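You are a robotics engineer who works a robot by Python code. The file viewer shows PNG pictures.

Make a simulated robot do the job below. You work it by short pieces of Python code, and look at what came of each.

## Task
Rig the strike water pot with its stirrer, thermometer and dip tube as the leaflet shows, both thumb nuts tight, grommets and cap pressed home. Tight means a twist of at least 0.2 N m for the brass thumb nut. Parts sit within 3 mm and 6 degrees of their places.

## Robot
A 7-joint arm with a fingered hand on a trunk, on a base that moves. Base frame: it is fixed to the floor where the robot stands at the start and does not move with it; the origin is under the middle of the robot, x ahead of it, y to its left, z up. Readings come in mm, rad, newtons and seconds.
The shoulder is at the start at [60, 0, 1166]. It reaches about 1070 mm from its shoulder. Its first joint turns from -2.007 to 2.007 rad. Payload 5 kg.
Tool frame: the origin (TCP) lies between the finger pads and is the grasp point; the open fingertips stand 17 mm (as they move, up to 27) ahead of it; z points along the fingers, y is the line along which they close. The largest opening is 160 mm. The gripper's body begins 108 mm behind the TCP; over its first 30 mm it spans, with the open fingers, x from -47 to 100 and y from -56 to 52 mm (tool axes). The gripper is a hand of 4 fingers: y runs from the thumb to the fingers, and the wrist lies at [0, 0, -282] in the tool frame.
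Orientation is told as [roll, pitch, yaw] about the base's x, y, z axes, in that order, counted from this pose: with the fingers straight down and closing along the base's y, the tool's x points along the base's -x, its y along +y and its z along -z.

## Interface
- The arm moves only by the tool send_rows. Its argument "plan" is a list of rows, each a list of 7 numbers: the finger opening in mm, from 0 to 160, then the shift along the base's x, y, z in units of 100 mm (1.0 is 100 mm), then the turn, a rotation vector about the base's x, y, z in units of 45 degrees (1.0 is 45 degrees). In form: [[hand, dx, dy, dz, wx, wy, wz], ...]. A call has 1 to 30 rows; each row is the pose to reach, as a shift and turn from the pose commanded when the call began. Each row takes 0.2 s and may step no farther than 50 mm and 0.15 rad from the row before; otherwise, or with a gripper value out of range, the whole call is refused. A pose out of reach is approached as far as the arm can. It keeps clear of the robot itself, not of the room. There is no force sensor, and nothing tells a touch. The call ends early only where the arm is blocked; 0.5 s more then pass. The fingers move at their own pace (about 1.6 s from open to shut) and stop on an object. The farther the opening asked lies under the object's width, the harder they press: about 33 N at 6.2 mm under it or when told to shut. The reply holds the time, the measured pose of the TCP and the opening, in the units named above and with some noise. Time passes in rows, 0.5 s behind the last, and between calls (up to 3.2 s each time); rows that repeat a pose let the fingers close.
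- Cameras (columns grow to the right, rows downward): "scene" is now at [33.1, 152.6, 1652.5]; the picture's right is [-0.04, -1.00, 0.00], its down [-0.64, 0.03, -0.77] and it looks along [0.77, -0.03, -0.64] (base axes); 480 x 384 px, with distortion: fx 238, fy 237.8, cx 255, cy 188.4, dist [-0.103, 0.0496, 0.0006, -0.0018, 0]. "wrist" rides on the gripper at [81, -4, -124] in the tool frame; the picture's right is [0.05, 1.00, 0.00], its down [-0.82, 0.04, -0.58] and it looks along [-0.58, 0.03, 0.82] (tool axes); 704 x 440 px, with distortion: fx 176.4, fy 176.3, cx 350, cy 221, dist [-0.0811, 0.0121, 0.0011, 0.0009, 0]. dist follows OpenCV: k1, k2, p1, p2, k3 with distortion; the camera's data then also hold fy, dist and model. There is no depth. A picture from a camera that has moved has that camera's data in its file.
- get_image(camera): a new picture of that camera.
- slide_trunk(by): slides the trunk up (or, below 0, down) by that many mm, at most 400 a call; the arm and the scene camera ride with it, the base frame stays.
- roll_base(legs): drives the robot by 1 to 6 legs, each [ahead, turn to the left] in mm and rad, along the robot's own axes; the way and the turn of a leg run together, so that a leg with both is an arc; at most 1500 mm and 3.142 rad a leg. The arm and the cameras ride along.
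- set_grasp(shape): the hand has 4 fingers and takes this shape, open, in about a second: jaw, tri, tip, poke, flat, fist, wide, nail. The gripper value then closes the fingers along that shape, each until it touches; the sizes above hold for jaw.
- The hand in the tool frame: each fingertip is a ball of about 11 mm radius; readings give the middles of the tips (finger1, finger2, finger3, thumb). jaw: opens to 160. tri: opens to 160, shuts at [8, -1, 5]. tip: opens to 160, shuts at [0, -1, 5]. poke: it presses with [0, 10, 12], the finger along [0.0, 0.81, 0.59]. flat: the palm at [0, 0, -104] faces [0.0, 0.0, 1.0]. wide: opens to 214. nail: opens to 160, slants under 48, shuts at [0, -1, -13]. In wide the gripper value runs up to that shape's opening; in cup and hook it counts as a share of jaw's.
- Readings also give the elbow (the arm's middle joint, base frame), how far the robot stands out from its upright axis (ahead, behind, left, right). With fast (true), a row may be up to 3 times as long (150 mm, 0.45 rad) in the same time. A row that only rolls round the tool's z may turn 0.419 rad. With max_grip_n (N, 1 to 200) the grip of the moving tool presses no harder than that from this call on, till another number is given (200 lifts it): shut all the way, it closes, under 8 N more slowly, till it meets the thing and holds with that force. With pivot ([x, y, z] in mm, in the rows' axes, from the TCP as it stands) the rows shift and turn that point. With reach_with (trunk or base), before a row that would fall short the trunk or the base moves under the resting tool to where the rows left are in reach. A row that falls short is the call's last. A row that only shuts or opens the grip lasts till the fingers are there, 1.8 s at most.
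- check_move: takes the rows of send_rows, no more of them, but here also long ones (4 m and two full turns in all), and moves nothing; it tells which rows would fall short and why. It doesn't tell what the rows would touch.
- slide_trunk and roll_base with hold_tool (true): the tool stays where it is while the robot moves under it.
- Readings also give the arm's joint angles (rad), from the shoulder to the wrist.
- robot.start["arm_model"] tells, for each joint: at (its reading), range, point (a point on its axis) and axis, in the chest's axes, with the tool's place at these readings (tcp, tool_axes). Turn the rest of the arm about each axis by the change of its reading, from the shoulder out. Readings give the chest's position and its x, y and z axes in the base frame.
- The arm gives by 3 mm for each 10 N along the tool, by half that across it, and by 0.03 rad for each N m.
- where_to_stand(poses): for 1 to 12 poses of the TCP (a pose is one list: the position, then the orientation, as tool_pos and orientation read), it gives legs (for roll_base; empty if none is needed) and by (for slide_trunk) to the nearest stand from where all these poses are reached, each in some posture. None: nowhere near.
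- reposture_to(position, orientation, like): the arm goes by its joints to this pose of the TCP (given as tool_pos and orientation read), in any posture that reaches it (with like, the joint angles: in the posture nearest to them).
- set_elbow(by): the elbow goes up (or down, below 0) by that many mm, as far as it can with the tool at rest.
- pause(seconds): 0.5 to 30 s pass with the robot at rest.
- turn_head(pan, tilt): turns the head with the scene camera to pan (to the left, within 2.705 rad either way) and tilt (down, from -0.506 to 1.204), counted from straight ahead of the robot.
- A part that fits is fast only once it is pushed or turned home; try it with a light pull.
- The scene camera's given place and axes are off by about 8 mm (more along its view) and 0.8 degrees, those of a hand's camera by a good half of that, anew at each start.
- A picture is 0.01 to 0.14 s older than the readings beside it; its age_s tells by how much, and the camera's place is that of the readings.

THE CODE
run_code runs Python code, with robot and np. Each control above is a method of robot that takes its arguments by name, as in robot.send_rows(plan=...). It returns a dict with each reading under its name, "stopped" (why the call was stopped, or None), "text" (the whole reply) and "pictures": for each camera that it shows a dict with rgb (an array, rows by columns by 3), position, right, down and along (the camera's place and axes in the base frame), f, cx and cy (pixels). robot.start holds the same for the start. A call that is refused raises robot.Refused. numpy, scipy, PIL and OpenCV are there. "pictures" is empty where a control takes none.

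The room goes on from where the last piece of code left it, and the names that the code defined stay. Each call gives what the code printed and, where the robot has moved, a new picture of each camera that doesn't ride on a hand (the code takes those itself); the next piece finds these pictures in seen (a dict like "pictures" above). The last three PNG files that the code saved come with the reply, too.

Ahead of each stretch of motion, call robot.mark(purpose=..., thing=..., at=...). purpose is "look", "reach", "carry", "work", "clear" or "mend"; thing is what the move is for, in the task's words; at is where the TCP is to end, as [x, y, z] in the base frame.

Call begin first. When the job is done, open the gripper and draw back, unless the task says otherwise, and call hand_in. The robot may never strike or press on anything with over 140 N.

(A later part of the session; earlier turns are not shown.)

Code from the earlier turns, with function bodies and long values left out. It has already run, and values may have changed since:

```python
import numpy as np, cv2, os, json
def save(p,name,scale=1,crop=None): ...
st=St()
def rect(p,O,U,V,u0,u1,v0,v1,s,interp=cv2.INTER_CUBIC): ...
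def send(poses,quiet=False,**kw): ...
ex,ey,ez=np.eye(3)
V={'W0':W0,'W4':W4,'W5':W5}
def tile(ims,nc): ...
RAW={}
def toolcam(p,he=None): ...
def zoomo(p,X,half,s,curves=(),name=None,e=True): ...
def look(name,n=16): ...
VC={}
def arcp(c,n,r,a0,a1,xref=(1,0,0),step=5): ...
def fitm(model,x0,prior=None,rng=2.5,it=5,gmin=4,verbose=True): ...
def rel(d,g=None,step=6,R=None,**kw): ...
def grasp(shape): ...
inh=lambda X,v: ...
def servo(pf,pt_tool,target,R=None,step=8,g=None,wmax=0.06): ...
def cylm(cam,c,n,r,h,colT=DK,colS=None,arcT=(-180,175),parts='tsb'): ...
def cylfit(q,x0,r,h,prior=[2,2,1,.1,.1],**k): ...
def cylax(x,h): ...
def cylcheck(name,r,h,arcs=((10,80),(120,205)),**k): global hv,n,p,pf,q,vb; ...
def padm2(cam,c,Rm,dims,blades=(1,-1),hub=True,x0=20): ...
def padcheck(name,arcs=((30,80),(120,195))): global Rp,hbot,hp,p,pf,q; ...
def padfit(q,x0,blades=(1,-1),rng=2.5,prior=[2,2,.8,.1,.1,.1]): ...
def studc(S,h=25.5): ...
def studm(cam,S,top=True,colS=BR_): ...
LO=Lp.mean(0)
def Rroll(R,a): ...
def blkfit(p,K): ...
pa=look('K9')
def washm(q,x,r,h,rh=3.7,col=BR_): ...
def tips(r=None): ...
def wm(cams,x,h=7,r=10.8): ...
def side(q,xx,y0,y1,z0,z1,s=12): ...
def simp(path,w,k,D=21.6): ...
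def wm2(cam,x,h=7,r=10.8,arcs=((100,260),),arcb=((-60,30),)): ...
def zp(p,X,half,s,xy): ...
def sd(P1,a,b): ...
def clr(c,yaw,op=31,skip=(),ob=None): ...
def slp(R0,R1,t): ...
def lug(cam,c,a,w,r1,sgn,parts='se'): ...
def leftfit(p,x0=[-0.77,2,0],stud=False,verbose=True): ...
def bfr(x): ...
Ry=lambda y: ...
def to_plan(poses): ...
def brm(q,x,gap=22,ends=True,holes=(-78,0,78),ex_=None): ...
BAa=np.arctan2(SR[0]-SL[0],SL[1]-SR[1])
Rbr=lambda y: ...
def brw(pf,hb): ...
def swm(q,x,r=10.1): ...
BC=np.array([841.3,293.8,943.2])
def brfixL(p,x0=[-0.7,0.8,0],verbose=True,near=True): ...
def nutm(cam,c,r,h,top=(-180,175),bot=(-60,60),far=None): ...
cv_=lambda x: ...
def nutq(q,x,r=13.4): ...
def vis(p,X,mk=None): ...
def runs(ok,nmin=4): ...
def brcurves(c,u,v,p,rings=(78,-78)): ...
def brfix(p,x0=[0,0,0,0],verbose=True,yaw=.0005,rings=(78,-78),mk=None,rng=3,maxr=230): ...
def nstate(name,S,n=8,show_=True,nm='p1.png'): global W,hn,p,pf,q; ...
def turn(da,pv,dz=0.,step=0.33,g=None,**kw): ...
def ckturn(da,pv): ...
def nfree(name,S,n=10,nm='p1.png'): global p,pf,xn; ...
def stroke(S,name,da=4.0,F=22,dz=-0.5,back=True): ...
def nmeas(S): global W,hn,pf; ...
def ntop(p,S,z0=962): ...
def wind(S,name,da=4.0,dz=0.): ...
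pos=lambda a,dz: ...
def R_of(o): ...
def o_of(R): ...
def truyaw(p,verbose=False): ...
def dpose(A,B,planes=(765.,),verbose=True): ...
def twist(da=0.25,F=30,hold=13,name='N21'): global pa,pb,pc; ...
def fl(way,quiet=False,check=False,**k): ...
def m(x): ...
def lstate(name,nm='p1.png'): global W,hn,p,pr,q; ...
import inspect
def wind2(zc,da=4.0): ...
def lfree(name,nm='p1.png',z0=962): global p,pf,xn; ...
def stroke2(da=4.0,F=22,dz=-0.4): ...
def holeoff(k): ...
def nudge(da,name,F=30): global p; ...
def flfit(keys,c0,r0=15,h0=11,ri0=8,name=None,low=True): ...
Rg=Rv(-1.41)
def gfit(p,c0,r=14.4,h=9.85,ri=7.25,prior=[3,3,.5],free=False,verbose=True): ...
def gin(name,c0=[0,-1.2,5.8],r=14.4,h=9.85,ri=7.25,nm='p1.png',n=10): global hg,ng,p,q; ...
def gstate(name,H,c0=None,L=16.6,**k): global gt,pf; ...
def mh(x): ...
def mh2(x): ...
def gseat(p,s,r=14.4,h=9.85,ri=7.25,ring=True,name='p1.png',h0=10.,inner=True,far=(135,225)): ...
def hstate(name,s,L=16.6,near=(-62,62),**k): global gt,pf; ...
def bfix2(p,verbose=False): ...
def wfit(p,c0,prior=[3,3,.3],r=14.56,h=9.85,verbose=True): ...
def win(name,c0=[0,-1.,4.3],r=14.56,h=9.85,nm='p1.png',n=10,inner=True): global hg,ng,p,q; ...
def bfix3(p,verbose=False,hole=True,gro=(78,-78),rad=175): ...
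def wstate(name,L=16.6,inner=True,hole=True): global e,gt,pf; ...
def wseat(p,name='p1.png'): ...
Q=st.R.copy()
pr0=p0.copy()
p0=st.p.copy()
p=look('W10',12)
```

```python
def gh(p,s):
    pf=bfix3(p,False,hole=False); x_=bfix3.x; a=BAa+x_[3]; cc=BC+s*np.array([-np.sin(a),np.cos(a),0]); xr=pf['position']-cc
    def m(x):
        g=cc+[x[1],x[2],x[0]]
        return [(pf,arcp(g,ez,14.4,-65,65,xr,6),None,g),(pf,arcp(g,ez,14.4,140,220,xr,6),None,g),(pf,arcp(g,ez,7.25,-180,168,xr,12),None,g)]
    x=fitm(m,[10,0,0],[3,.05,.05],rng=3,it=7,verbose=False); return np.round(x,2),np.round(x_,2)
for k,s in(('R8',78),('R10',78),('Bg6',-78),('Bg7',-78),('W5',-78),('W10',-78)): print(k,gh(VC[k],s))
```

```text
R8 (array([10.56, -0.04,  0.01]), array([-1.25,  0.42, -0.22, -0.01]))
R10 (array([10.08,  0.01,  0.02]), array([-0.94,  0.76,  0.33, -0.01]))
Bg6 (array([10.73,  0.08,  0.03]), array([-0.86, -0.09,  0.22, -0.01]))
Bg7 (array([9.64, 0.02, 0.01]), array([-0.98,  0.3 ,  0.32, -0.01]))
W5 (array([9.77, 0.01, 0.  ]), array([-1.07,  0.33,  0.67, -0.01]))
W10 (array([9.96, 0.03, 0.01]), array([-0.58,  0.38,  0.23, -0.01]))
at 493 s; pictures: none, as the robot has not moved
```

```python
robot.mark(purpose='work',thing='white flanged bush, light pull to check the fit',at=[841,294,951])
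grasp('nail')
tgt=np.array([st.p[0]-0.3,st.p[1]-0.7,949.7]); p0=st.p.copy()
send([(p0,Rg,40)]*3+[(p0+(tgt-p0)*t,Rg,40) for t in(.15,.45,.8,1)])
p=look('W11',8); pf=bfix3(p,False,hole=False); print(bfix3.x,inh(BC+[0,0,9.7],pf),st.last['fingertips']); zoomo(pf,BC+[0,0,12],(45,35),10,name='p1.png')
```

```text
494.1 nail 160.0 [[29.5, 123.9, -14.3], [0.3, 89.9, 7.2], [-29.7, 125.1, -14.4], [-0.4, -87.1, 6.7]]
t 498.6 pos [838.4, 295.2, 951.0] ori [-0.001, -0.002, -1.405] w 39.4 err [-1.03  1.59  1.3 ] stopped None q [-0.808, 0.826, -0.356, 1.333, -0.035, 1.22, -0.195]
W11 tool [839.51 294.27 950.89] -cmd [0.07 0.66 1.19] rot err [-0.  0.  0.] w 39.4
[-0.83  0.63 -0.33 -0.01] [-0.01  0.97 -1.68] [[30.3, 122.8, -12.9], [-0.5, 31.3, -11.0], [-29.7, 121.5, -12.2], [-0.2, -32.9, -13.6]]
at 499 s; pictures: scene, p1.png
```

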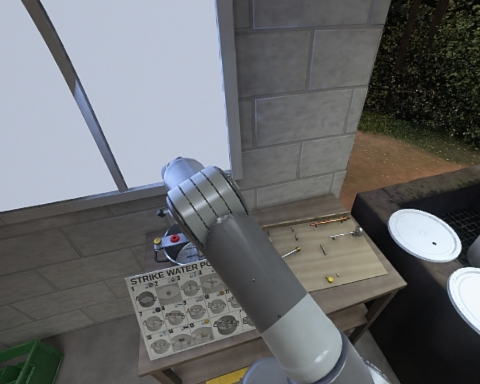

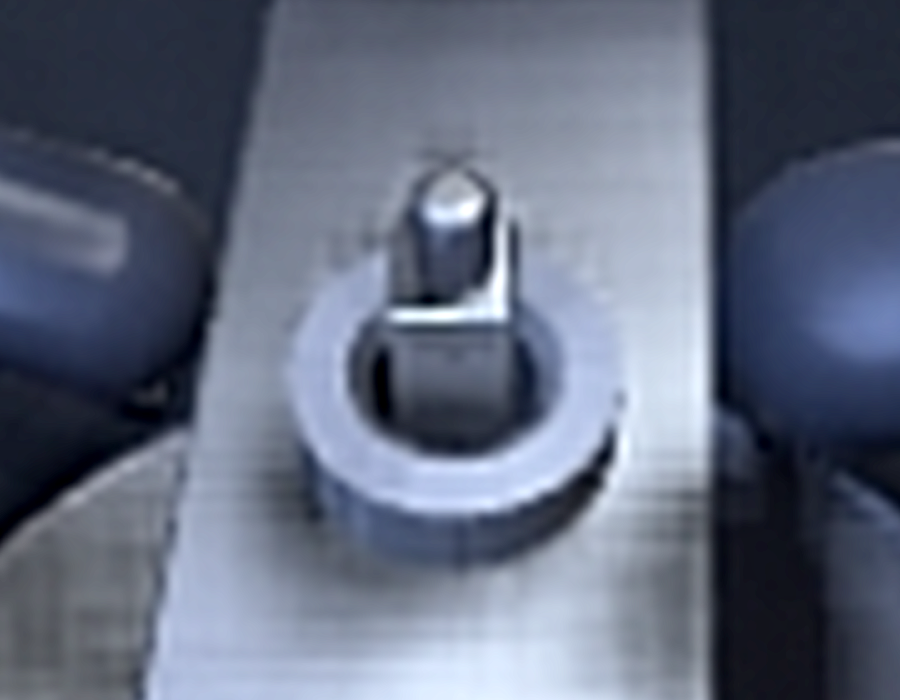

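```python
def pull(name,d0,F=8,up=3.5):
    global pa,pb
    p0=st.p+np.array(d0,float); Q=st.R.copy()
    send([(p0,Q,0)]*6,max_grip_n=F); print(st.last['fingertips']); pa=look(name+'a',6)
    send([(p0+[0,0,up*t],Q,0) for t in(.5,1)]); print(st.last['fingertips']); pb=look(name+'b',6)
    return p0
p0=pull('W12',st.R@np.array([0,1.6,0.3]))
ims=[]
for k in(pa,pb):
    pf=bfix3(k,False,hole=False); ims.append(zoomo(pf,BC+[0,0,12],(40,35),9,curves=[arcp(BC+[0,0,9.6],ez,14.56,-60,60,pf['position']-BC,10)]))
save(tile(ims,2),'p1.png')
```

```text
t 500.3 pos [842.3, 295.0, 951.6] ori [-0.001, 0.0, -1.405] w 18.6 err [1.29 1.14 2.2 ] stopped None q [-0.805, 0.831, -0.356, 1.323, -0.035, 1.225, -0.197]
[[30.3, 111.2, -3.7], [-0.1, 18.7, -12.2], [-30.1, 110.2, -3.2], [0.3, -25.0, -13.8]]
W12a tool [842.79 294.32 950.92] -cmd [1.77 0.46 1.52] rot err [-0.  0.  0.] w 18.6
t 501.2 pos [842.8, 295.0, 953.5] ori [-0.001, 0.0, -1.405] w 18.1 err [1.79 1.14 0.6 ] stopped None q [-0.805, 0.829, -0.356, 1.319, -0.038, 1.232, -0.197]
[[29.8, 104.0, 0.9], [-0.1, 18.0, -11.4], [-30.6, 100.6, 2.0], [0.3, -25.0, -13.8]]
W12b tool [842.78 295.03 953.09] -cmd [1.76 1.17 0.19] rot err [-0.  0.  0.] w 18.1
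at 501 s; pictures: scene, p1.png
```

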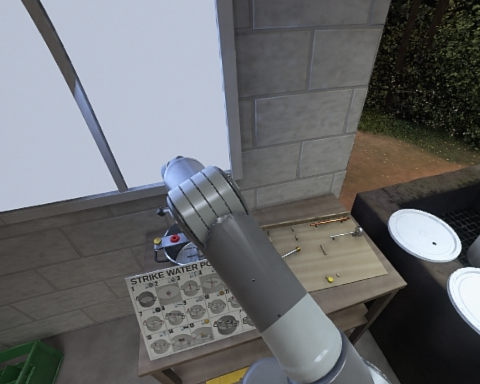

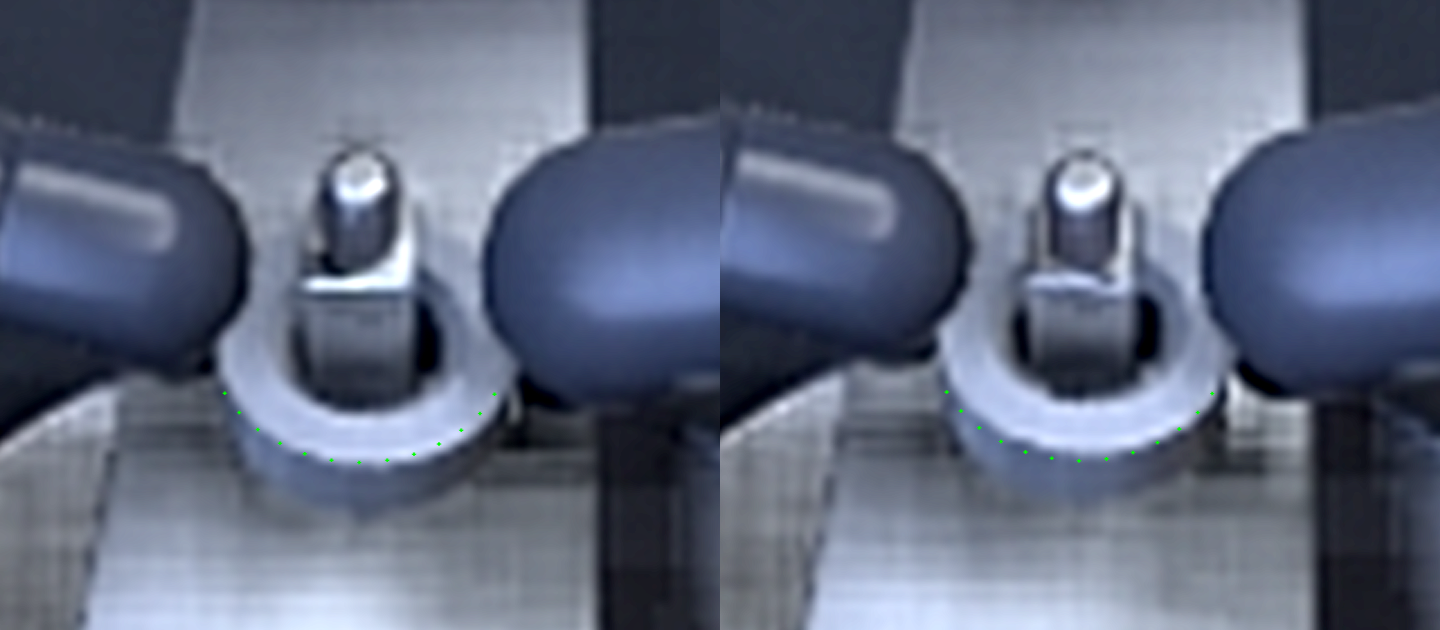

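```python
for k in('W8','W10','W11','W12a','W12b'):
    p_=VC[k]; pf=bfix3(p_,False,hole=False); xr=pf['position']-BC
    def m(x):
        g=BC+[x[1],x[2],x[0]]
        return [(pf,arcp(g,ez,14.56,-55,55,xr,5),None,g),(pf,arcp(g-ez*9.85,ez,14.56,-55,55,xr,5),None,g)]
    x=fitm(m,[10,0,0],[3,.5,.02],rng=3,it=7); print(k,'fix',bfix3.x,'in hand',inh(BC+[x[1],x[2],x[0]],pf))
p=look('W12c',12)
ims=[zoomo(toolcam(VC[k]),np.array([0,-1,4.]),(30,30),12) for k in('W12a','W12c')]
save(tile(ims,2),'p1.png')
```

```text
x [10.009, -0.012, 0.0] sd [0.14, 0.08, 0.02]
  res ['-0.09/0.14(23/23)', '0.10/0.18(21/23)']
W8 fix [-0.24  0.61  0.28 -0.01] in hand [ 2.06 -1.13 23.68]
x [8.841, -0.34, 0.0] sd [0.15, 0.08, 0.02]
  res ['0.05/0.14(22/23)', '-0.07/0.38(22/23)']
W10 fix [-0.58  0.38  0.23 -0.01] in hand [-0.79 -1.7  25.57]
x [9.296, -0.373, 0.0] sd [0.1, 0.08, 0.02]
  res ['0.04/0.14(23/23)', '-0.01/0.30(22/23)']
W11 fix [-0.83  0.63 -0.33 -0.01] in hand [ 0.05  0.61 -1.28]
x [9.445, -0.859, 0.0] sd [0.1, 0.07, 0.02]
  res ['-0.05/0.18(23/23)', '0.05/0.40(23/23)']
W12a fix [-0.15  0.42  0.26 -0.01] in hand [ 0.31 -2.48 -1.98]
x [11.171, -0.809, 0.001] sd [0.11, 0.08, 0.02]
  res ['-0.00/0.17(23/23)', '-0.04/0.44(21/23)']
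W12b fix [-0.23  0.81 -0.16 -0.01] in hand [-0.01 -2.55 -1.11]
W12c tool [842.78 295.03 953.09] -cmd [1.76 1.17 0.19] rot err [-0.  0.  0.] w 18.1
at 501 s; pictures: p1.png
```

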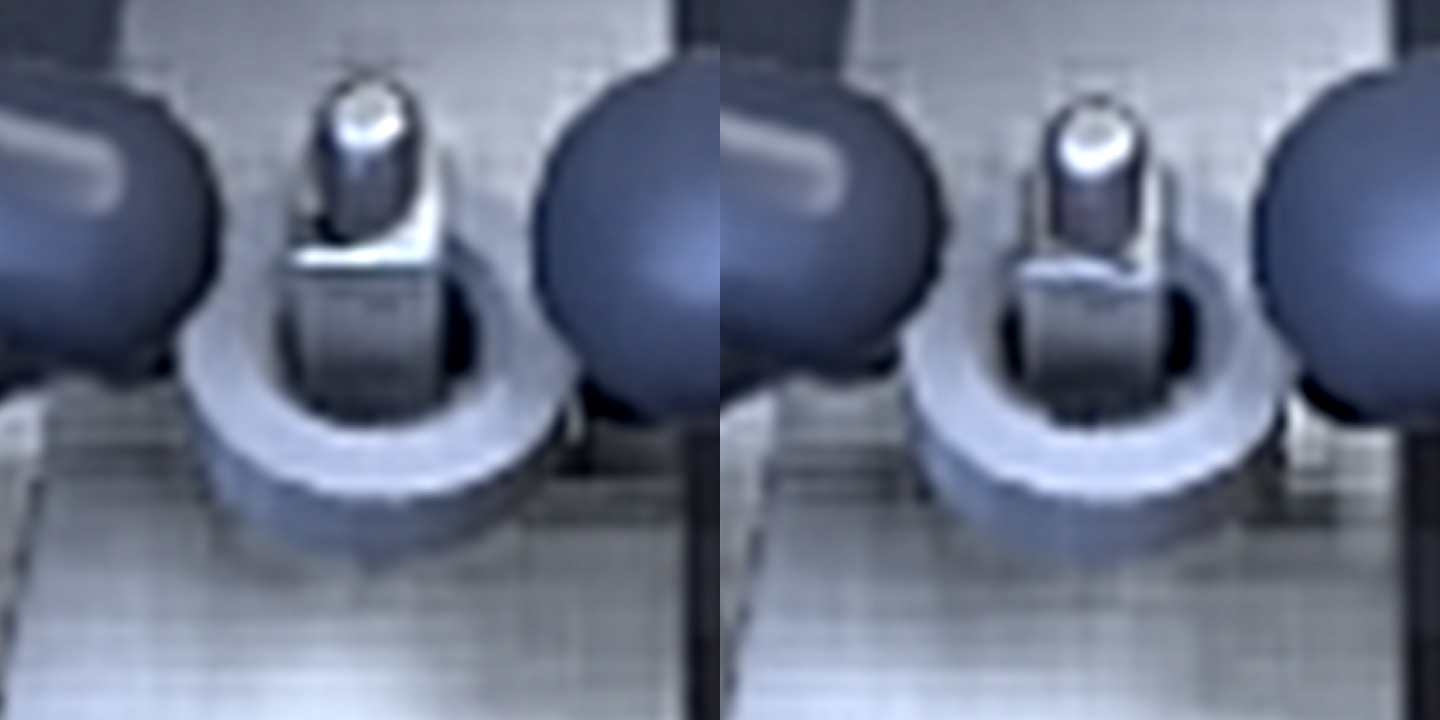

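```python
import os,glob
print([f for f in glob.glob('*.png')][:50])
cands=[]
Lc=np.array([[545,41,766],[693,64,1025],[631,475,1025]],float); LU=Lc[1]-Lc[2]; LV=Lc[0]-Lc[1]; Ln=np.cross(LU,LV); Ln/=np.linalg.norm(Ln); 
if Ln[0]>0: Ln=-Ln
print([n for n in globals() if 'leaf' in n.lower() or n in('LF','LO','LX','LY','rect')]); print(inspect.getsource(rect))
X=Lc[2]+LU*0.15+LV*0.85
for k,p_ in VC.items():
    d=p_['position']-(Lc[2]+LU*.5+LV*.6)
    if d@Ln>30 and np.linalg.norm(d)<600: print(k,np.round(p_['position']),round(d@Ln))
print(list(V.keys())[:30])
```

```text
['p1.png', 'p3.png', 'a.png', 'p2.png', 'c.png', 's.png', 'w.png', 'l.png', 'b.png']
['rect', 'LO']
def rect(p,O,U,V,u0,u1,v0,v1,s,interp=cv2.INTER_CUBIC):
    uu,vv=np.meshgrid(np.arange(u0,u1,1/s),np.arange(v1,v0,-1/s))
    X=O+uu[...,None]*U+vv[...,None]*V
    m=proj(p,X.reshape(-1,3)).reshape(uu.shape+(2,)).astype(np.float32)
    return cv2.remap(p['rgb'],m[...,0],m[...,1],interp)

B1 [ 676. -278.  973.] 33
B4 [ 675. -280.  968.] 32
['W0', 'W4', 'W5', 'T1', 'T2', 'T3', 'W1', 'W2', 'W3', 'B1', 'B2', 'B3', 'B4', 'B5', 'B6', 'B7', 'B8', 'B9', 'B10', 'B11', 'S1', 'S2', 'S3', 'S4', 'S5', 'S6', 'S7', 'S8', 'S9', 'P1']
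at 501 s; pictures: none, as the robot has not moved
```

View /tmp/l.png

```text
The path /tmp/l.png does not exist. Please provide a valid path.
```

```python
print(os.getcwd()); from PIL import Image
for f in glob.glob('*.png'): print(f,Image.open(f).size)
print(LO)
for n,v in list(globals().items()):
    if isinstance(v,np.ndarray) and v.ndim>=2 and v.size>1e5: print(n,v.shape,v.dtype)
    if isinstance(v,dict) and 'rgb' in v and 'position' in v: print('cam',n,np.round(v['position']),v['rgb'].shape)
print(list(RAW.keys())[:12]); print([ (k,np.round(V[k]['position'])) for k in list(V)[:3]])
```

```text
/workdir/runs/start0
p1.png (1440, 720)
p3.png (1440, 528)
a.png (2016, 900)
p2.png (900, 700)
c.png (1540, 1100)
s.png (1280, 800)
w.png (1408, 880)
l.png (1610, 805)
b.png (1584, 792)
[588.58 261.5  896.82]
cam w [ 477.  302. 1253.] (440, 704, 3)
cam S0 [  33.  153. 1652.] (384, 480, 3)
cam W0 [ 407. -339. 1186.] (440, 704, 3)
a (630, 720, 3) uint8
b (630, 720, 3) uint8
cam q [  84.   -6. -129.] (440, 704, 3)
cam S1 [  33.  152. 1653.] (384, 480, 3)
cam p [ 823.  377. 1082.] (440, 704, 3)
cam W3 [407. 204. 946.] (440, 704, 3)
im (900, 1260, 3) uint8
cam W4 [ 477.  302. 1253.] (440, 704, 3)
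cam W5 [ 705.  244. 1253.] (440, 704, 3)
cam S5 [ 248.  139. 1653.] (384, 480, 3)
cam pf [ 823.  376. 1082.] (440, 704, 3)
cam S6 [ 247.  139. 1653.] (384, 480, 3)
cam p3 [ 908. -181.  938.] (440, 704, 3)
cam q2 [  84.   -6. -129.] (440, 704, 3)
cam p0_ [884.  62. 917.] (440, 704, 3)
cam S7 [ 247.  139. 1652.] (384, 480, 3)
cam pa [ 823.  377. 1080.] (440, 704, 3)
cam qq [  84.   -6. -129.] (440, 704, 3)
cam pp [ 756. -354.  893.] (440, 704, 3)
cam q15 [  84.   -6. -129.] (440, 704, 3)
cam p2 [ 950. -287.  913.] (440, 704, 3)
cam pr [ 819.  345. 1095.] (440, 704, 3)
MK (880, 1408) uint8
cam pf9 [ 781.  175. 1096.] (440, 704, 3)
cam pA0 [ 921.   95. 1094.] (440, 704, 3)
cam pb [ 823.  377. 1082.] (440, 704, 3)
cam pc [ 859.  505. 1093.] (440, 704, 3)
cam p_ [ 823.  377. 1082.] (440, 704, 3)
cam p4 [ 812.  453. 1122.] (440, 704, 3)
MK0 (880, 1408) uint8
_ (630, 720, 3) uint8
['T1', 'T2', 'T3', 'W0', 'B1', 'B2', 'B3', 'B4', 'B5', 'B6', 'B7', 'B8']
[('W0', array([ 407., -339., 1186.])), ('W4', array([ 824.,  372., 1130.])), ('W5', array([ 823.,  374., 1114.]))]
at 501 s; pictures: none, as the robot has not moved
```

View /workdir/runs/start0/l.png

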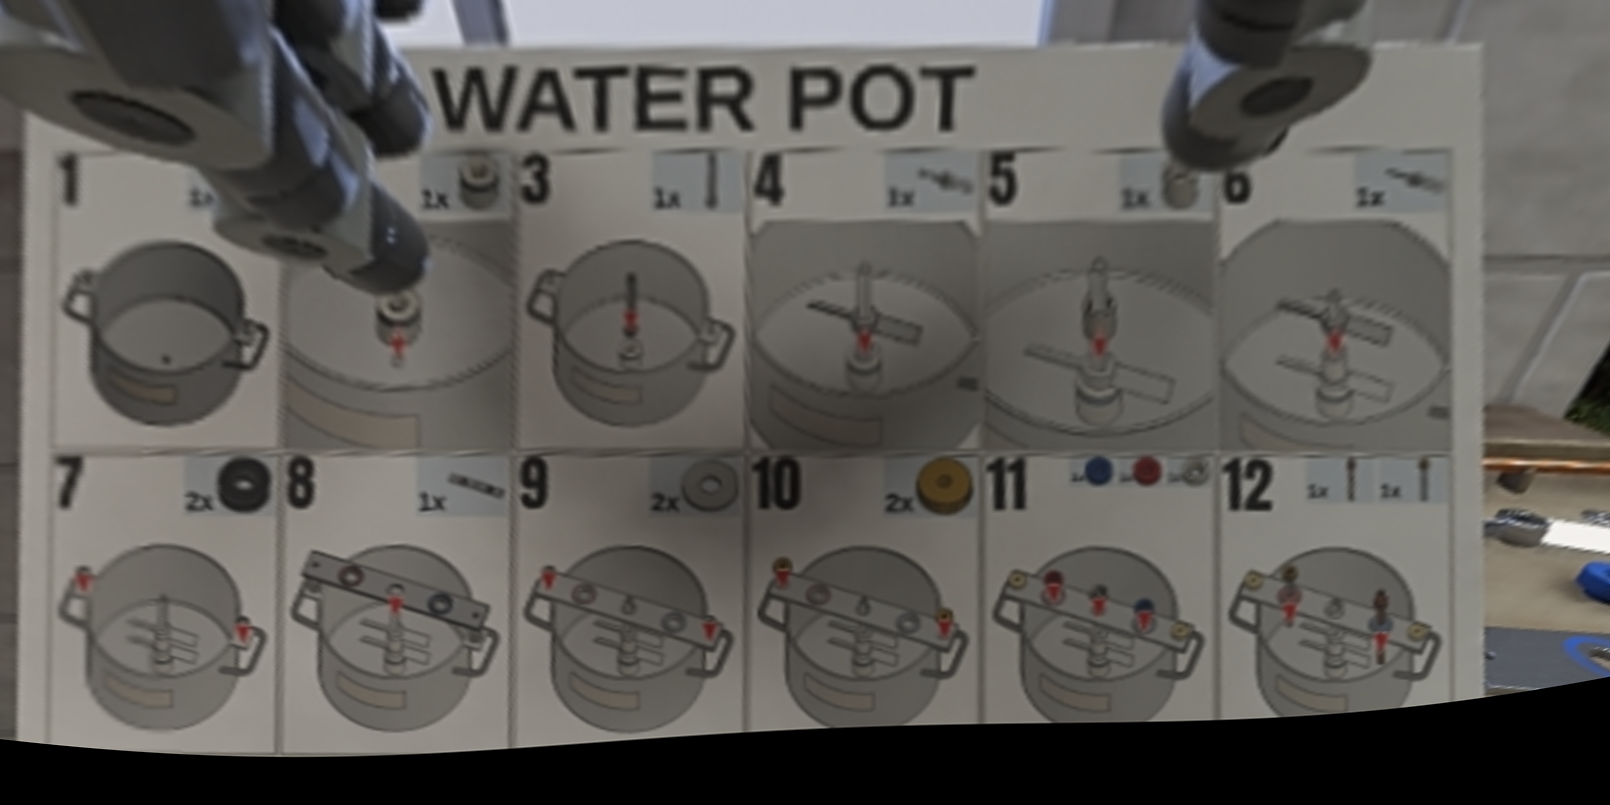

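View /workdir/runs/start0/c.png

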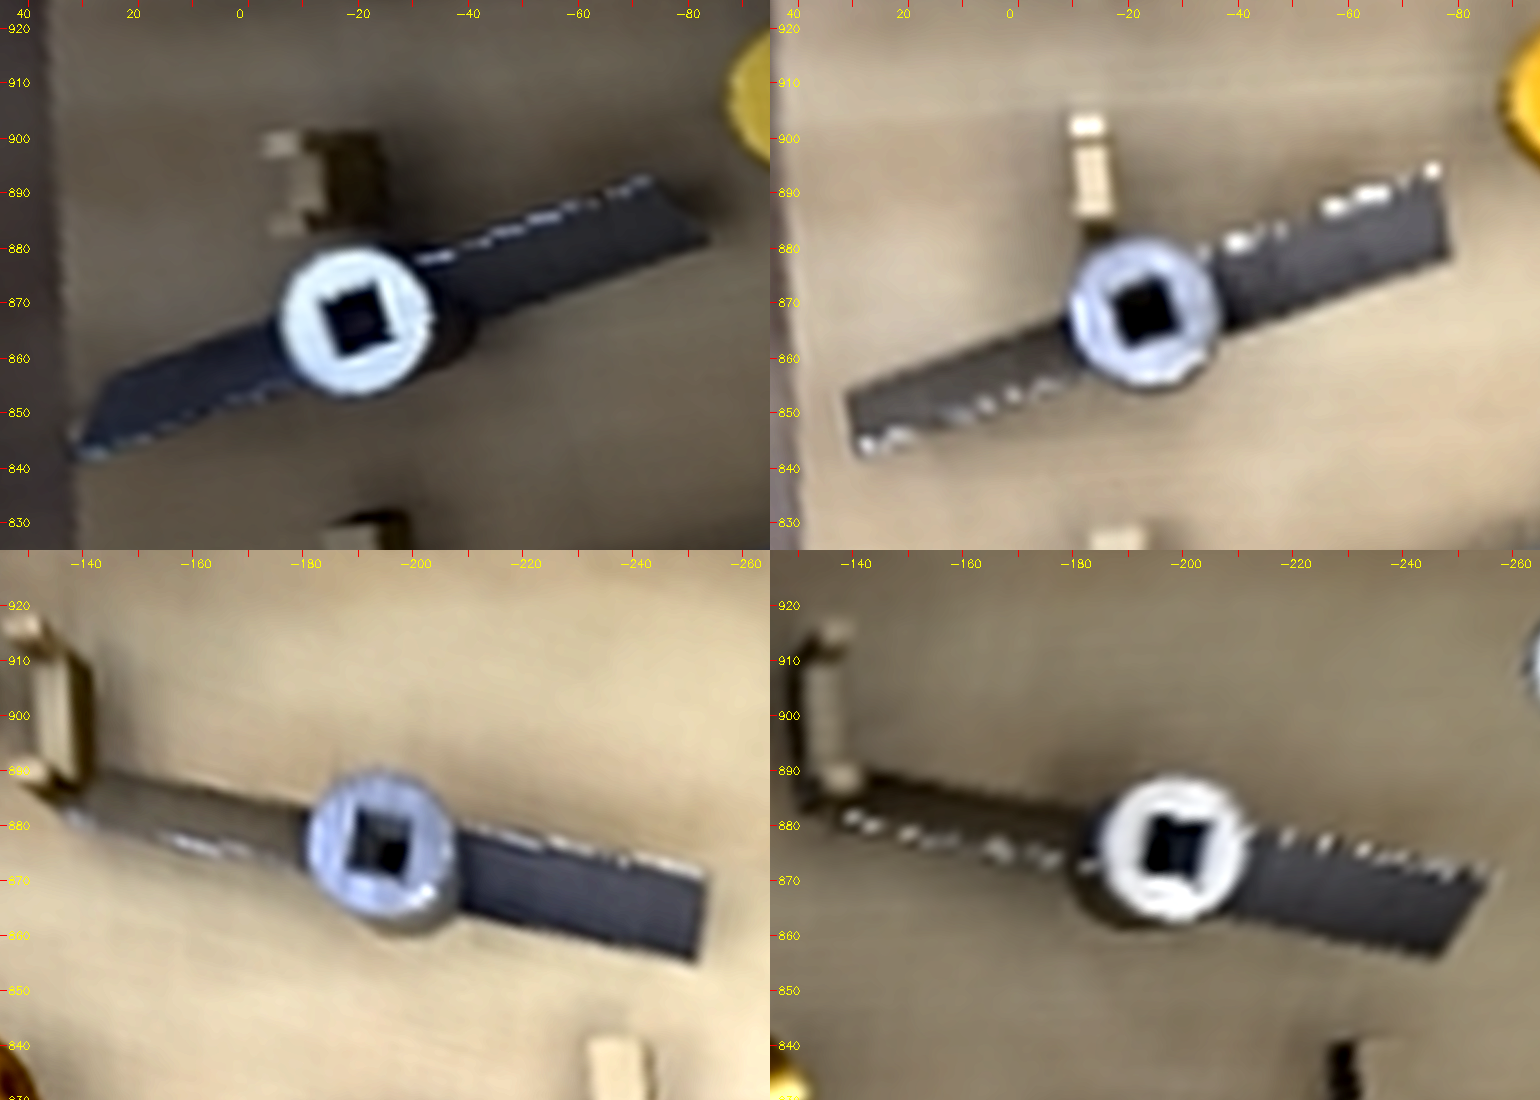

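```python
robot.mark(purpose='mend',thing='white flanged bush, lift clear and press home again',at=[841,294,950])
p0=st.p+[0.3,0,0]; Q=st.R.copy()
send([(p0+[0,0,d],Q,0) for d in(3,6.5)]); p=look('W13',6); pf=bfix3(p,False,hole=False); i1=zoomo(pf,BC+[0,0,14],(40,35),9,curves=[arcp(BC+[0,0,9.6],ez,14.56,-60,60,pf['position']-BC,10)])
send([(p0+[0,0,d],Q,0) for d in(3,-1,-4,-5)]); p=look('W14',6); pf=bfix3(p,False,hole=False); i2=zoomo(pf,BC+[0,0,14],(40,35),9,curves=[arcp(BC+[0,0,9.6],ez,14.56,-60,60,pf['position']-BC,10)])
print(st.last['fingertips']); save(tile([i1,i2],2),'p1.png')
```

```text
t 502.0 pos [842.3, 294.9, 960.2] ori [-0.001, 0.0, -1.405] w 18.1 err [0.99 1.04 0.8 ] stopped None q [-0.805, 0.82, -0.358, 1.314, -0.047, 1.246, -0.202]
W13 tool [843.18 293.86 960.2 ] -cmd [ 1.86 -0.    0.8 ] rot err [-0.  0.  0.] w 18.1
t 502.9 pos [842.2, 294.7, 951.0] ori [-0.001, 0.0, -1.405] w 18.4 err [0.89 0.84 3.1 ] stopped None q [-0.803, 0.834, -0.353, 1.318, -0.037, 1.225, -0.195]
W14 tool [842.95 294.72 950.15] -cmd [1.64 0.86 2.25] rot err [-0.  0.  0.] w 18.4
[[29.8, 104.0, 0.9], [-0.3, 18.4, -11.6], [-29.6, 95.8, 4.0], [0.3, -25.0, -13.8]]
at 503 s; pictures: scene, p1.png
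```

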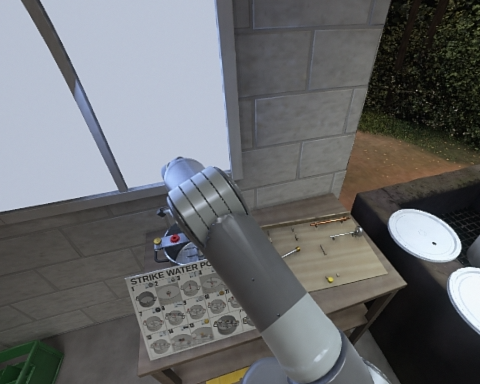

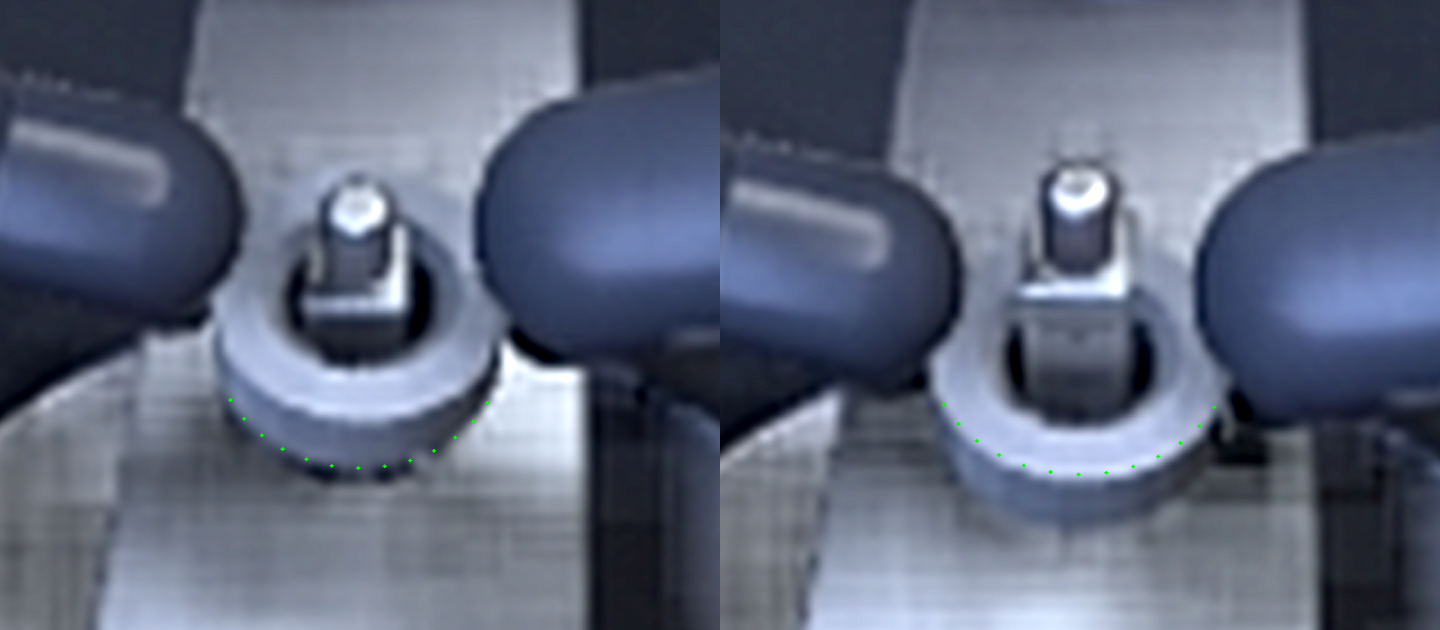

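```python
robot.mark(purpose='work',thing='white flanged bush, press it home',at=[841,294,949])
p0=st.p.copy(); pn=p0.copy()
send([(p0,Q,0)]*2+[(p0+[0,0,-d],Q,0) for d in(2,5,8,11,13,13,13)],max_grip_n=28); print(st.last['fingertips'])
p=look('W15',6); pf=bfix3(p,False,hole=False); i1=zoomo(pf,BC+[0,0,14],(45,35),10,curves=[arcp(BC+[0,0,9.6],ez,14.56,-60,60,pf['position']-BC,10)],name='p1.png'); print(bfix3.x)
```

```text
t 504.8 pos [843.2, 294.9, 948.7] ori [0.005, 0.002, -1.407] w 18.3 err [ 1.89  1.04 13.8 ] stopped None q [-0.801, 0.84, -0.349, 1.318, -0.033, 1.215, -0.192]
[[30.2, 95.7, 2.8], [-0.3, 18.4, -11.6], [-30.2, 94.8, 5.0], [0.3, -25.0, -13.8]]
W15 tool [843.46 295.05 948.02] -cmd [ 2.15  1.18 13.12] rot err [ 0. -0.  0.] w 18.3
[-0.37  0.54 -0.12 -0.01]
at 505 s; pictures: scene, p1.png
```

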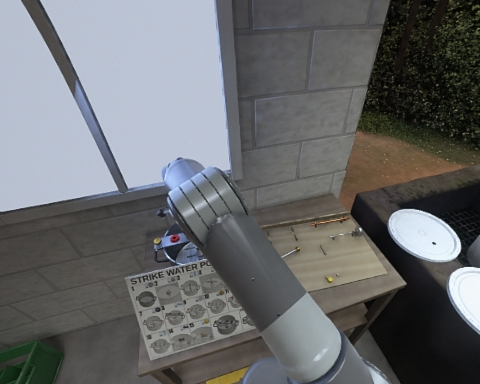

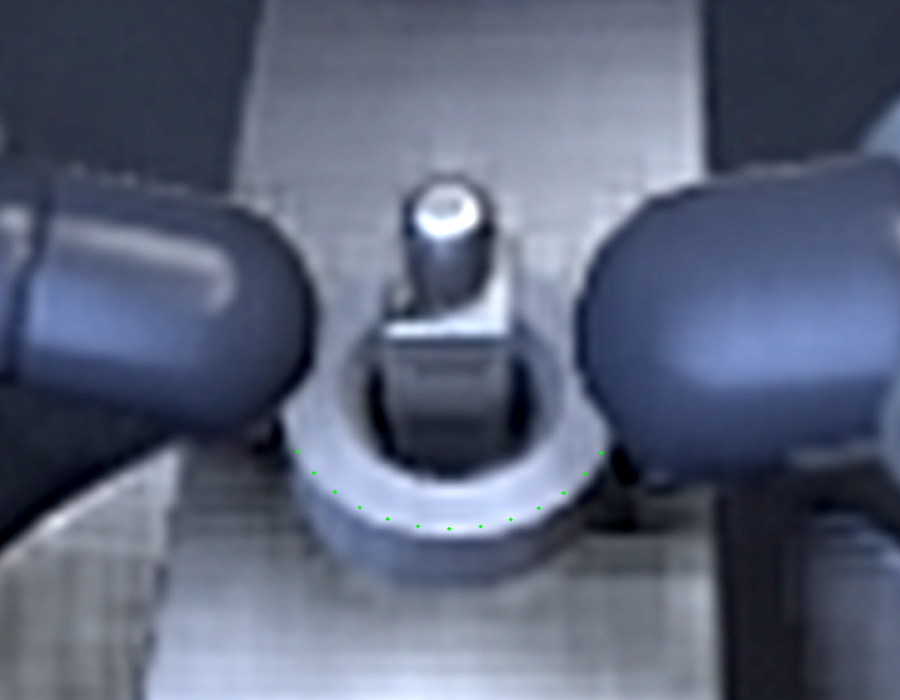

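```python
def bz(name):
    global p
    p=look(name,8); pf=bfix3(p,False,hole=False); xr=pf['position']-BC
    def m(x):
        g=BC+[x[1],x[2],x[0]]
        return [(pf,arcp(g,ez,14.56,-55,55,xr,5),None,g),(pf,arcp(g-ez*9.85,ez,14.56,-55,55,xr,5),None,g)]
    x=fitm(m,[10,0,0],[3,.5,.02],rng=3,it=7,verbose=False); print('bush',np.round(x,2),'fix',bfix3.x,'in hand',inh(BC+[x[1],x[2],x[0]],pf))
    return zoomo(pf,BC+[0,0,14],(40,35),9,curves=[arcp(BC+[0,0,9.6],ez,14.56,-60,60,pf['position']-BC,10)])
robot.mark(purpose='work',thing='white flanged bush, light pull to check the fit',at=[841,294,952])
p0=st.p.copy()
send([(p0+[0,0,d],Q,0) for d in(6,11,13,13)],max_grip_n=5); i1=bz('W16')
send([(p0+[0,0,d],Q,0) for d in(15,17)]); i2=bz('W17'); print(st.last['fingertips'])
save(tile([i1,i2],2),'p1.png')
```

```text
t 506.1 pos [842.2, 296.3, 951.2] ori [-0.002, -0.001, -1.407] w 17.2 err [0.89 2.44 3.3 ] stopped None q [-0.801, 0.833, -0.351, 1.321, -0.038, 1.222, -0.192]
W16 tool [842.03 295.48 950.57] -cmd [0.72 1.61 2.67] rot err [-0.  0.  0.] w 17.2
bush [ 8.45 -0.6   0.  ] fix [-1.39  0.98  1.04 -0.01] in hand [-0.24 -2.8  -2.12]
t 506.8 pos [842.4, 294.8, 954.3] ori [-0.002, -0.001, -1.407] w 16.6 err [1.09 0.94 2.4 ] stopped None q [-0.801, 0.829, -0.351, 1.319, -0.042, 1.23, -0.195]
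W17 tool [842.49 294.29 953.52] -cmd [1.17 0.42 1.62] rot err [-0.  0.  0.] w 16.6
bush [11.96 -0.79 -0.  ] fix [-0.74  0.04  0.5  -0.01] in hand [-0.01 -2.75 -2.13]
[[30.2, 98.1, 3.2], [-0.1, 17.1, -10.9], [-30.4, 97.5, 2.8], [0.1, -25.0, -12.5]]
at 507 s; pictures: scene, p1.png
```

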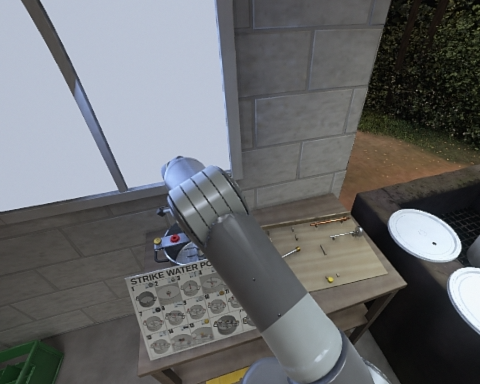

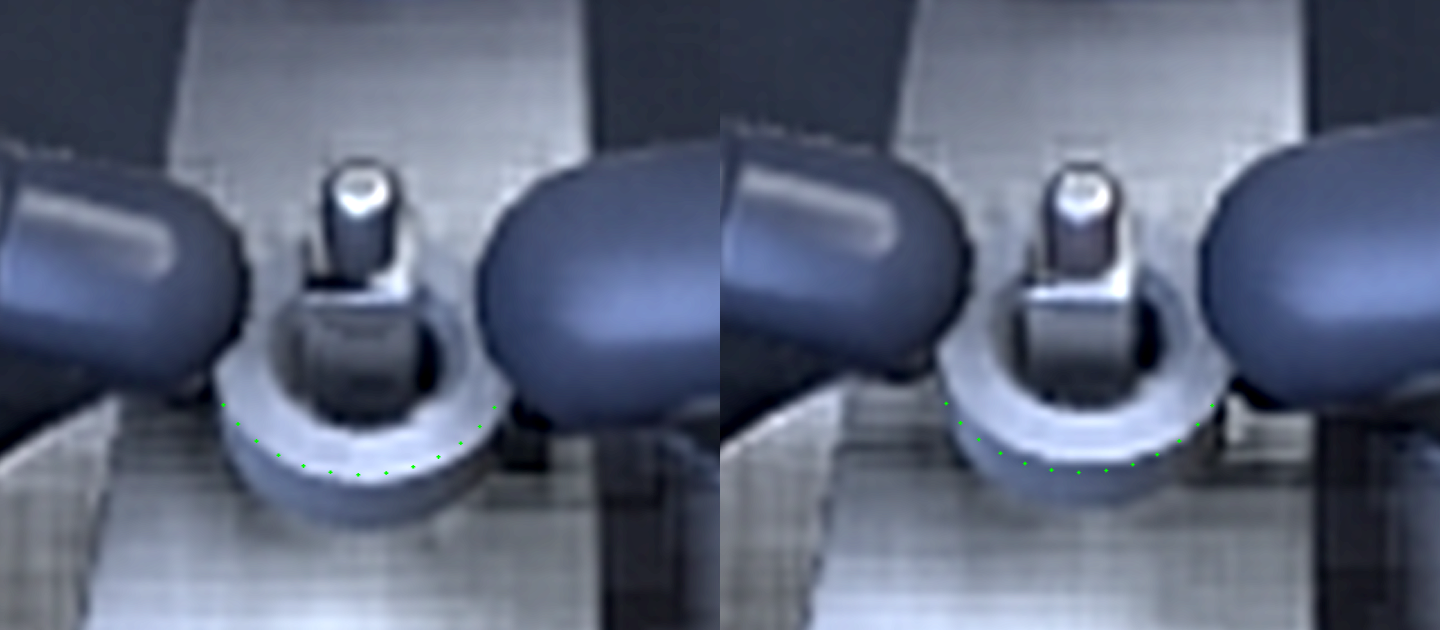

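```python
robot.mark(purpose='work',thing='white flanged bush, seat it; then red grommet, light pull',at=[829,371,951])
p0=st.p+[0.3,0,0]
send([(p0+[0,0,-d],Q,0) for d in(3,6,7)]+[(p0+[0,0,-6],Q,40),(p0+[0,0,-3],Q,40)],quiet=True)
tg=np.array([829.2-1.2+1.0,370.8+0.7-0.9,949.6])
fl([(p0+[-2,12,2],Rg,40),(tg+[1,-30,9],Rg,40),(tg+[0,-4,6],Rg,40),(tg,Rg,40)],vmax=30)
def gz(name,s):
    global p,cc
    p=look(name,8); pf=bfix3(p,False,hole=False,gro=(s,)); x_=bfix3.x; a=BAa+x_[3]; cc=BC+s*np.array([-np.sin(a),np.cos(a),0]); xr=pf['position']-cc
    def m(x):
        g=cc+[x[1],x[2],x[0]]
        return [(pf,arcp(g,ez,14.4,-55,55,xr,6),None,g),(pf,arcp(g,ez,14.4,145,215,xr,6),None,g),(pf,arcp(g,ez,7.25,-180,168,xr,12),None,g)]
    x=fitm(m,[10,0,0],[3,.5,.03],rng=3,it=7,verbose=False); gz.h=inh(cc+[x[1],x[2],x[0]],pf)
    print('grommet',np.round(x,2),'fix',x_,'in hand',gz.h)
    return zoomo(pf,cc+[0,0,12],(40,35),9,curves=[arcp(cc+[0,0,9.7],ez,14.4,-60,60,xr,10)])
save(gz('R11',78),'p1.png')
```

```text
t 509.7 pos [830.1, 371.9, 952.4] ori [-0.002, -0.003, -1.407] w 39.0 err [1.1 1.3 2.8] stopped None q [-0.88, 0.906, -0.337, 1.173, -0.073, 1.311, -0.096]
R11 tool [829.96 371.17 952.51] -cmd [0.96 0.57 2.91] rot err [-0.  0.  0.] w 39.0
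grommet [8.98 0.08 0.  ] fix [-0.9   0.72  1.48 -0.01] in hand [ 0.66 -1.51 -1.15]
at 510 s; pictures: scene, p1.png
```

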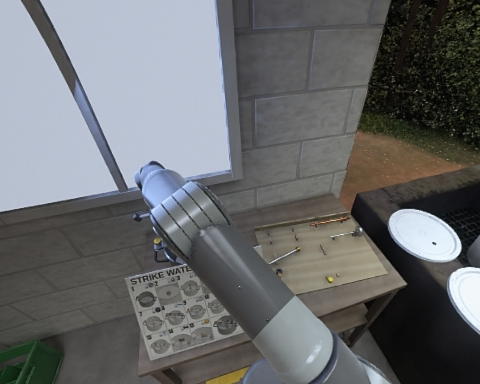

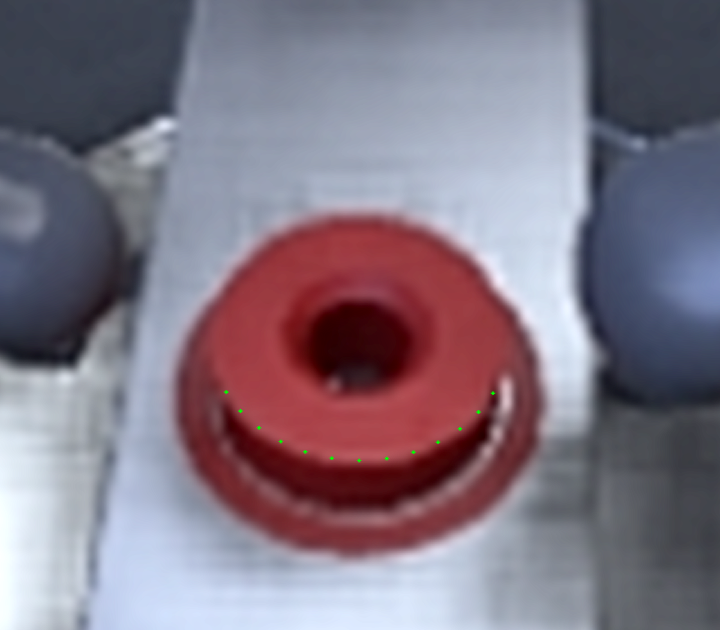

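```python
p0=st.p+st.R@np.array([0.3,0.2,1.2]); Q=st.R.copy()
send([(p0,Q,0)]*7,max_grip_n=5); print(st.last['fingertips']); i1=gz('R12',78)
send([(p0+[0,0,d],Q,0) for d in(1.8,3.5)]); print(st.last['fingertips']); i2=gz('R13',78)
save(tile([i1,i2],2),'p1.png')
```

```text
t 511.5 pos [830.5, 373.0, 950.3] ori [-0.002, -0.001, -1.407] w 18.5 err [1.35 2.07 1.9 ] stopped None q [-0.878, 0.909, -0.335, 1.169, -0.072, 1.307, -0.094]
[[29.7, 110.8, -3.0], [0.2, 18.9, -11.1], [-30.0, 111.7, -5.1], [0.0, -23.1, -14.4]]
R12 tool [831.09 372.78 950.08] -cmd [1.94 1.85 1.68] rot err [-0.  0.  0.] w 18.5
grommet [8.19 0.01 0.01] fix [-0.12  0.85  1.61 -0.01] in hand [-0.73 -2.1  -2.91]
t 512.2 pos [830.1, 371.9, 952.8] ori [-0.002, -0.003, -1.407] w 17.5 err [0.95 0.97 0.9 ] stopped None q [-0.878, 0.908, -0.337, 1.168, -0.075, 1.314, -0.096]
[[30.4, 107.5, -0.8], [0.2, 18.9, -11.1], [-30.2, 101.1, 1.6], [0.2, -25.0, -12.7]]
R13 tool [830.49 371.53 952.14] -cmd [1.34 0.6  0.24] rot err [-0.  0.  0.] w 17.5
grommet [ 9.17 -0.02 -0.  ] fix [-1.15  0.69  1.34 -0.01] in hand [ 0.41 -2.44 -1.56]
at 512 s; pictures: scene, p1.png
```

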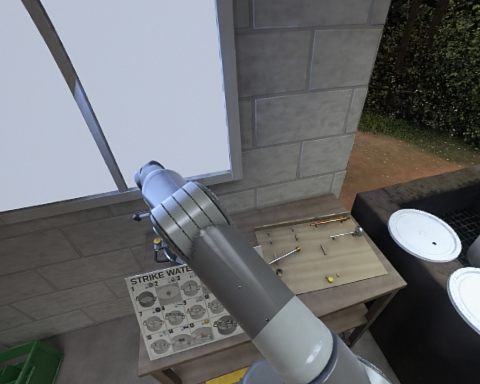

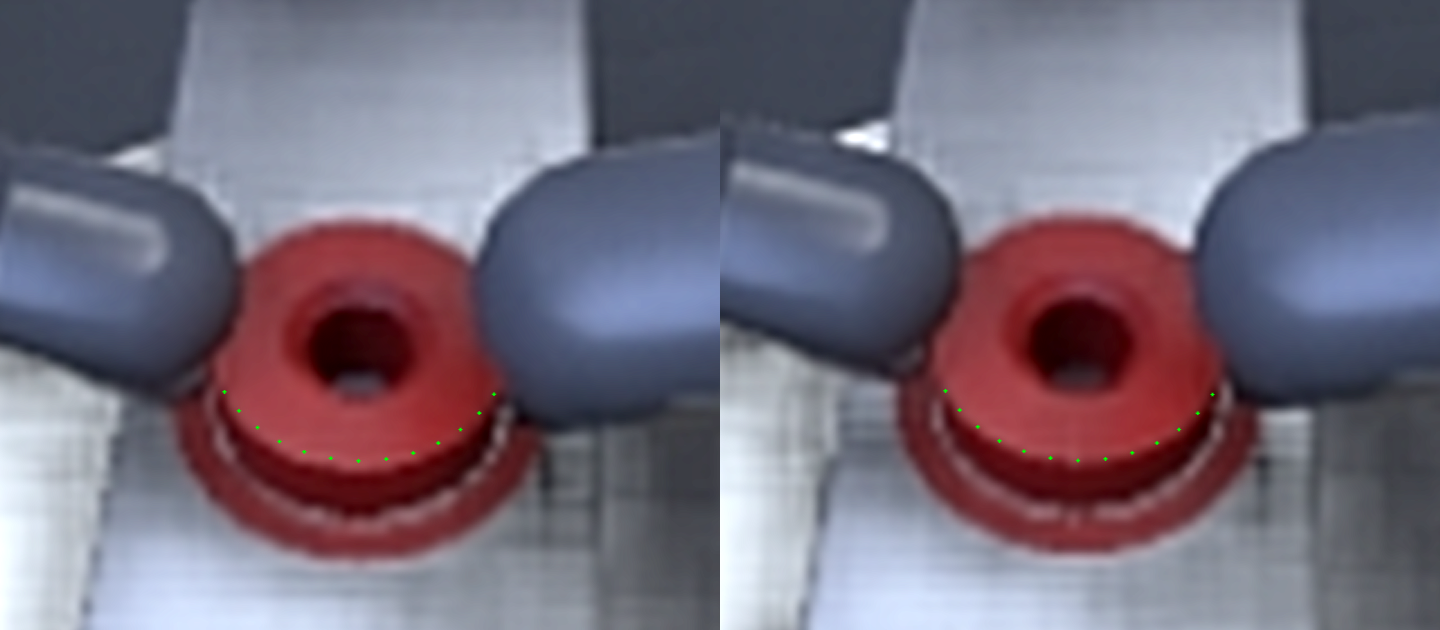

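```python
robot.mark(purpose='work',thing='blue grommet, light pull to check the fit',at=[854,217,951])
p0=st.p.copy()
send([(p0,Rg,42)]*2,quiet=True)
tg=np.array([853.4-1.0+0.6,216.7+0.3-0.6,948.8])
fl([(p0+[1.5,-12,10],Rg,42),(BC+[0,0,26],Rg,42),(tg+[-2,14,12],Rg,42),(tg,Rg,42)],vmax=40)
save(gz('Bg8',-78),'p1.png')
```

```text
t 515.4 pos [853.5, 217.4, 948.4] ori [-0.002, 0.001, -1.405] w 41.0 err [ 0.5  1.  -0.4] stopped None q [-0.702, 0.782, -0.354, 1.422, -0.019, 1.164, -0.304]
Bg8 tool [853.9  217.68 948.83] -cmd [0.9  1.28 0.03] rot err [0. 0. 0.] w 41.0
grommet [ 8.08 -0.01  0.01] fix [-0.59  0.79  0.86 -0.01] in hand [ 0.05 -1.1  -3.31]
at 515 s; pictures: scene, p1.png
```

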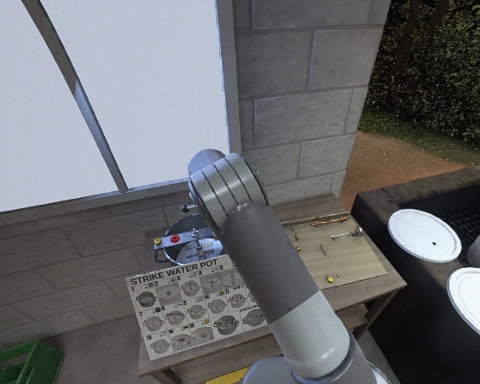

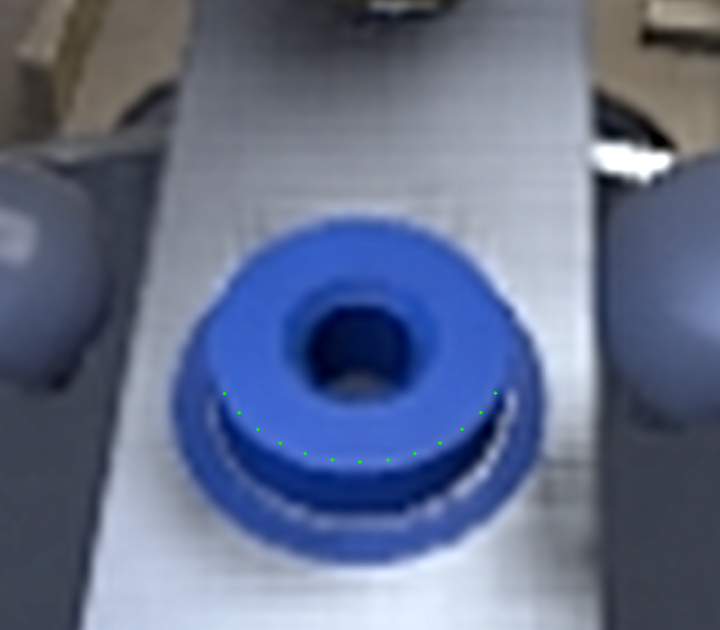

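```python
p0=st.p+np.array([0.3,0,0.4]); Q=st.R.copy()
send([(p0,Q,0)]*7,max_grip_n=5); print(st.last['fingertips']); i1=gz('Bg9',-78)
send([(p0+[0,0,d],Q,0) for d in(1.8,3.6)]); print(st.last['fingertips']); i2=gz('Bg10',-78)
save(tile([i1,i2],2),'p1.png'); save(zoomo(p,BC+[0,0,10],(40,40),10),'p2.png')
```

```text
t 518.1 pos [853.7, 217.3, 950.0] ori [-0.002, -0.001, -1.407] w 18.7 err [0.4 0.9 0.8] stopped None q [-0.703, 0.78, -0.356, 1.421, -0.021, 1.166, -0.302]
[[30.2, 101.6, 0.9], [-0.5, 19.0, -11.8], [-29.5, 100.1, 1.6], [0.0, -24.1, -14.1]]
Bg9 tool [854.76 217.46 950.07] -cmd [1.46 1.06 0.87] rot err [-0.  0.  0.] w 18.7
grommet [ 8.68 -0.05  0.01] fix [-0.53  0.79  0.78 -0.01] in hand [ 0.4  -1.91 -2.59]
t 519.0 pos [854.6, 217.5, 956.0] ori [-0.002, -0.001, -1.407] w 15.5 err [1.3 1.1 3.2] stopped None q [-0.703, 0.777, -0.358, 1.417, -0.028, 1.176, -0.304]
[[30.2, 101.6, 0.9], [0.1, 13.2, -14.1], [-29.5, 100.1, 1.6], [0.3, -21.5, -15.3]]
Bg10 tool [854.83 216.93 954.92] -cmd [1.53 0.53 2.12] rot err [-0.  0.  0.] w 15.5
grommet [ 9.7  -0.16 -0.  ] fix [-0.75  0.5   1.17 -0.01] in hand [ 0.69 -2.24  0.86]
at 519 s; pictures: scene, p1.png, p2.png
```

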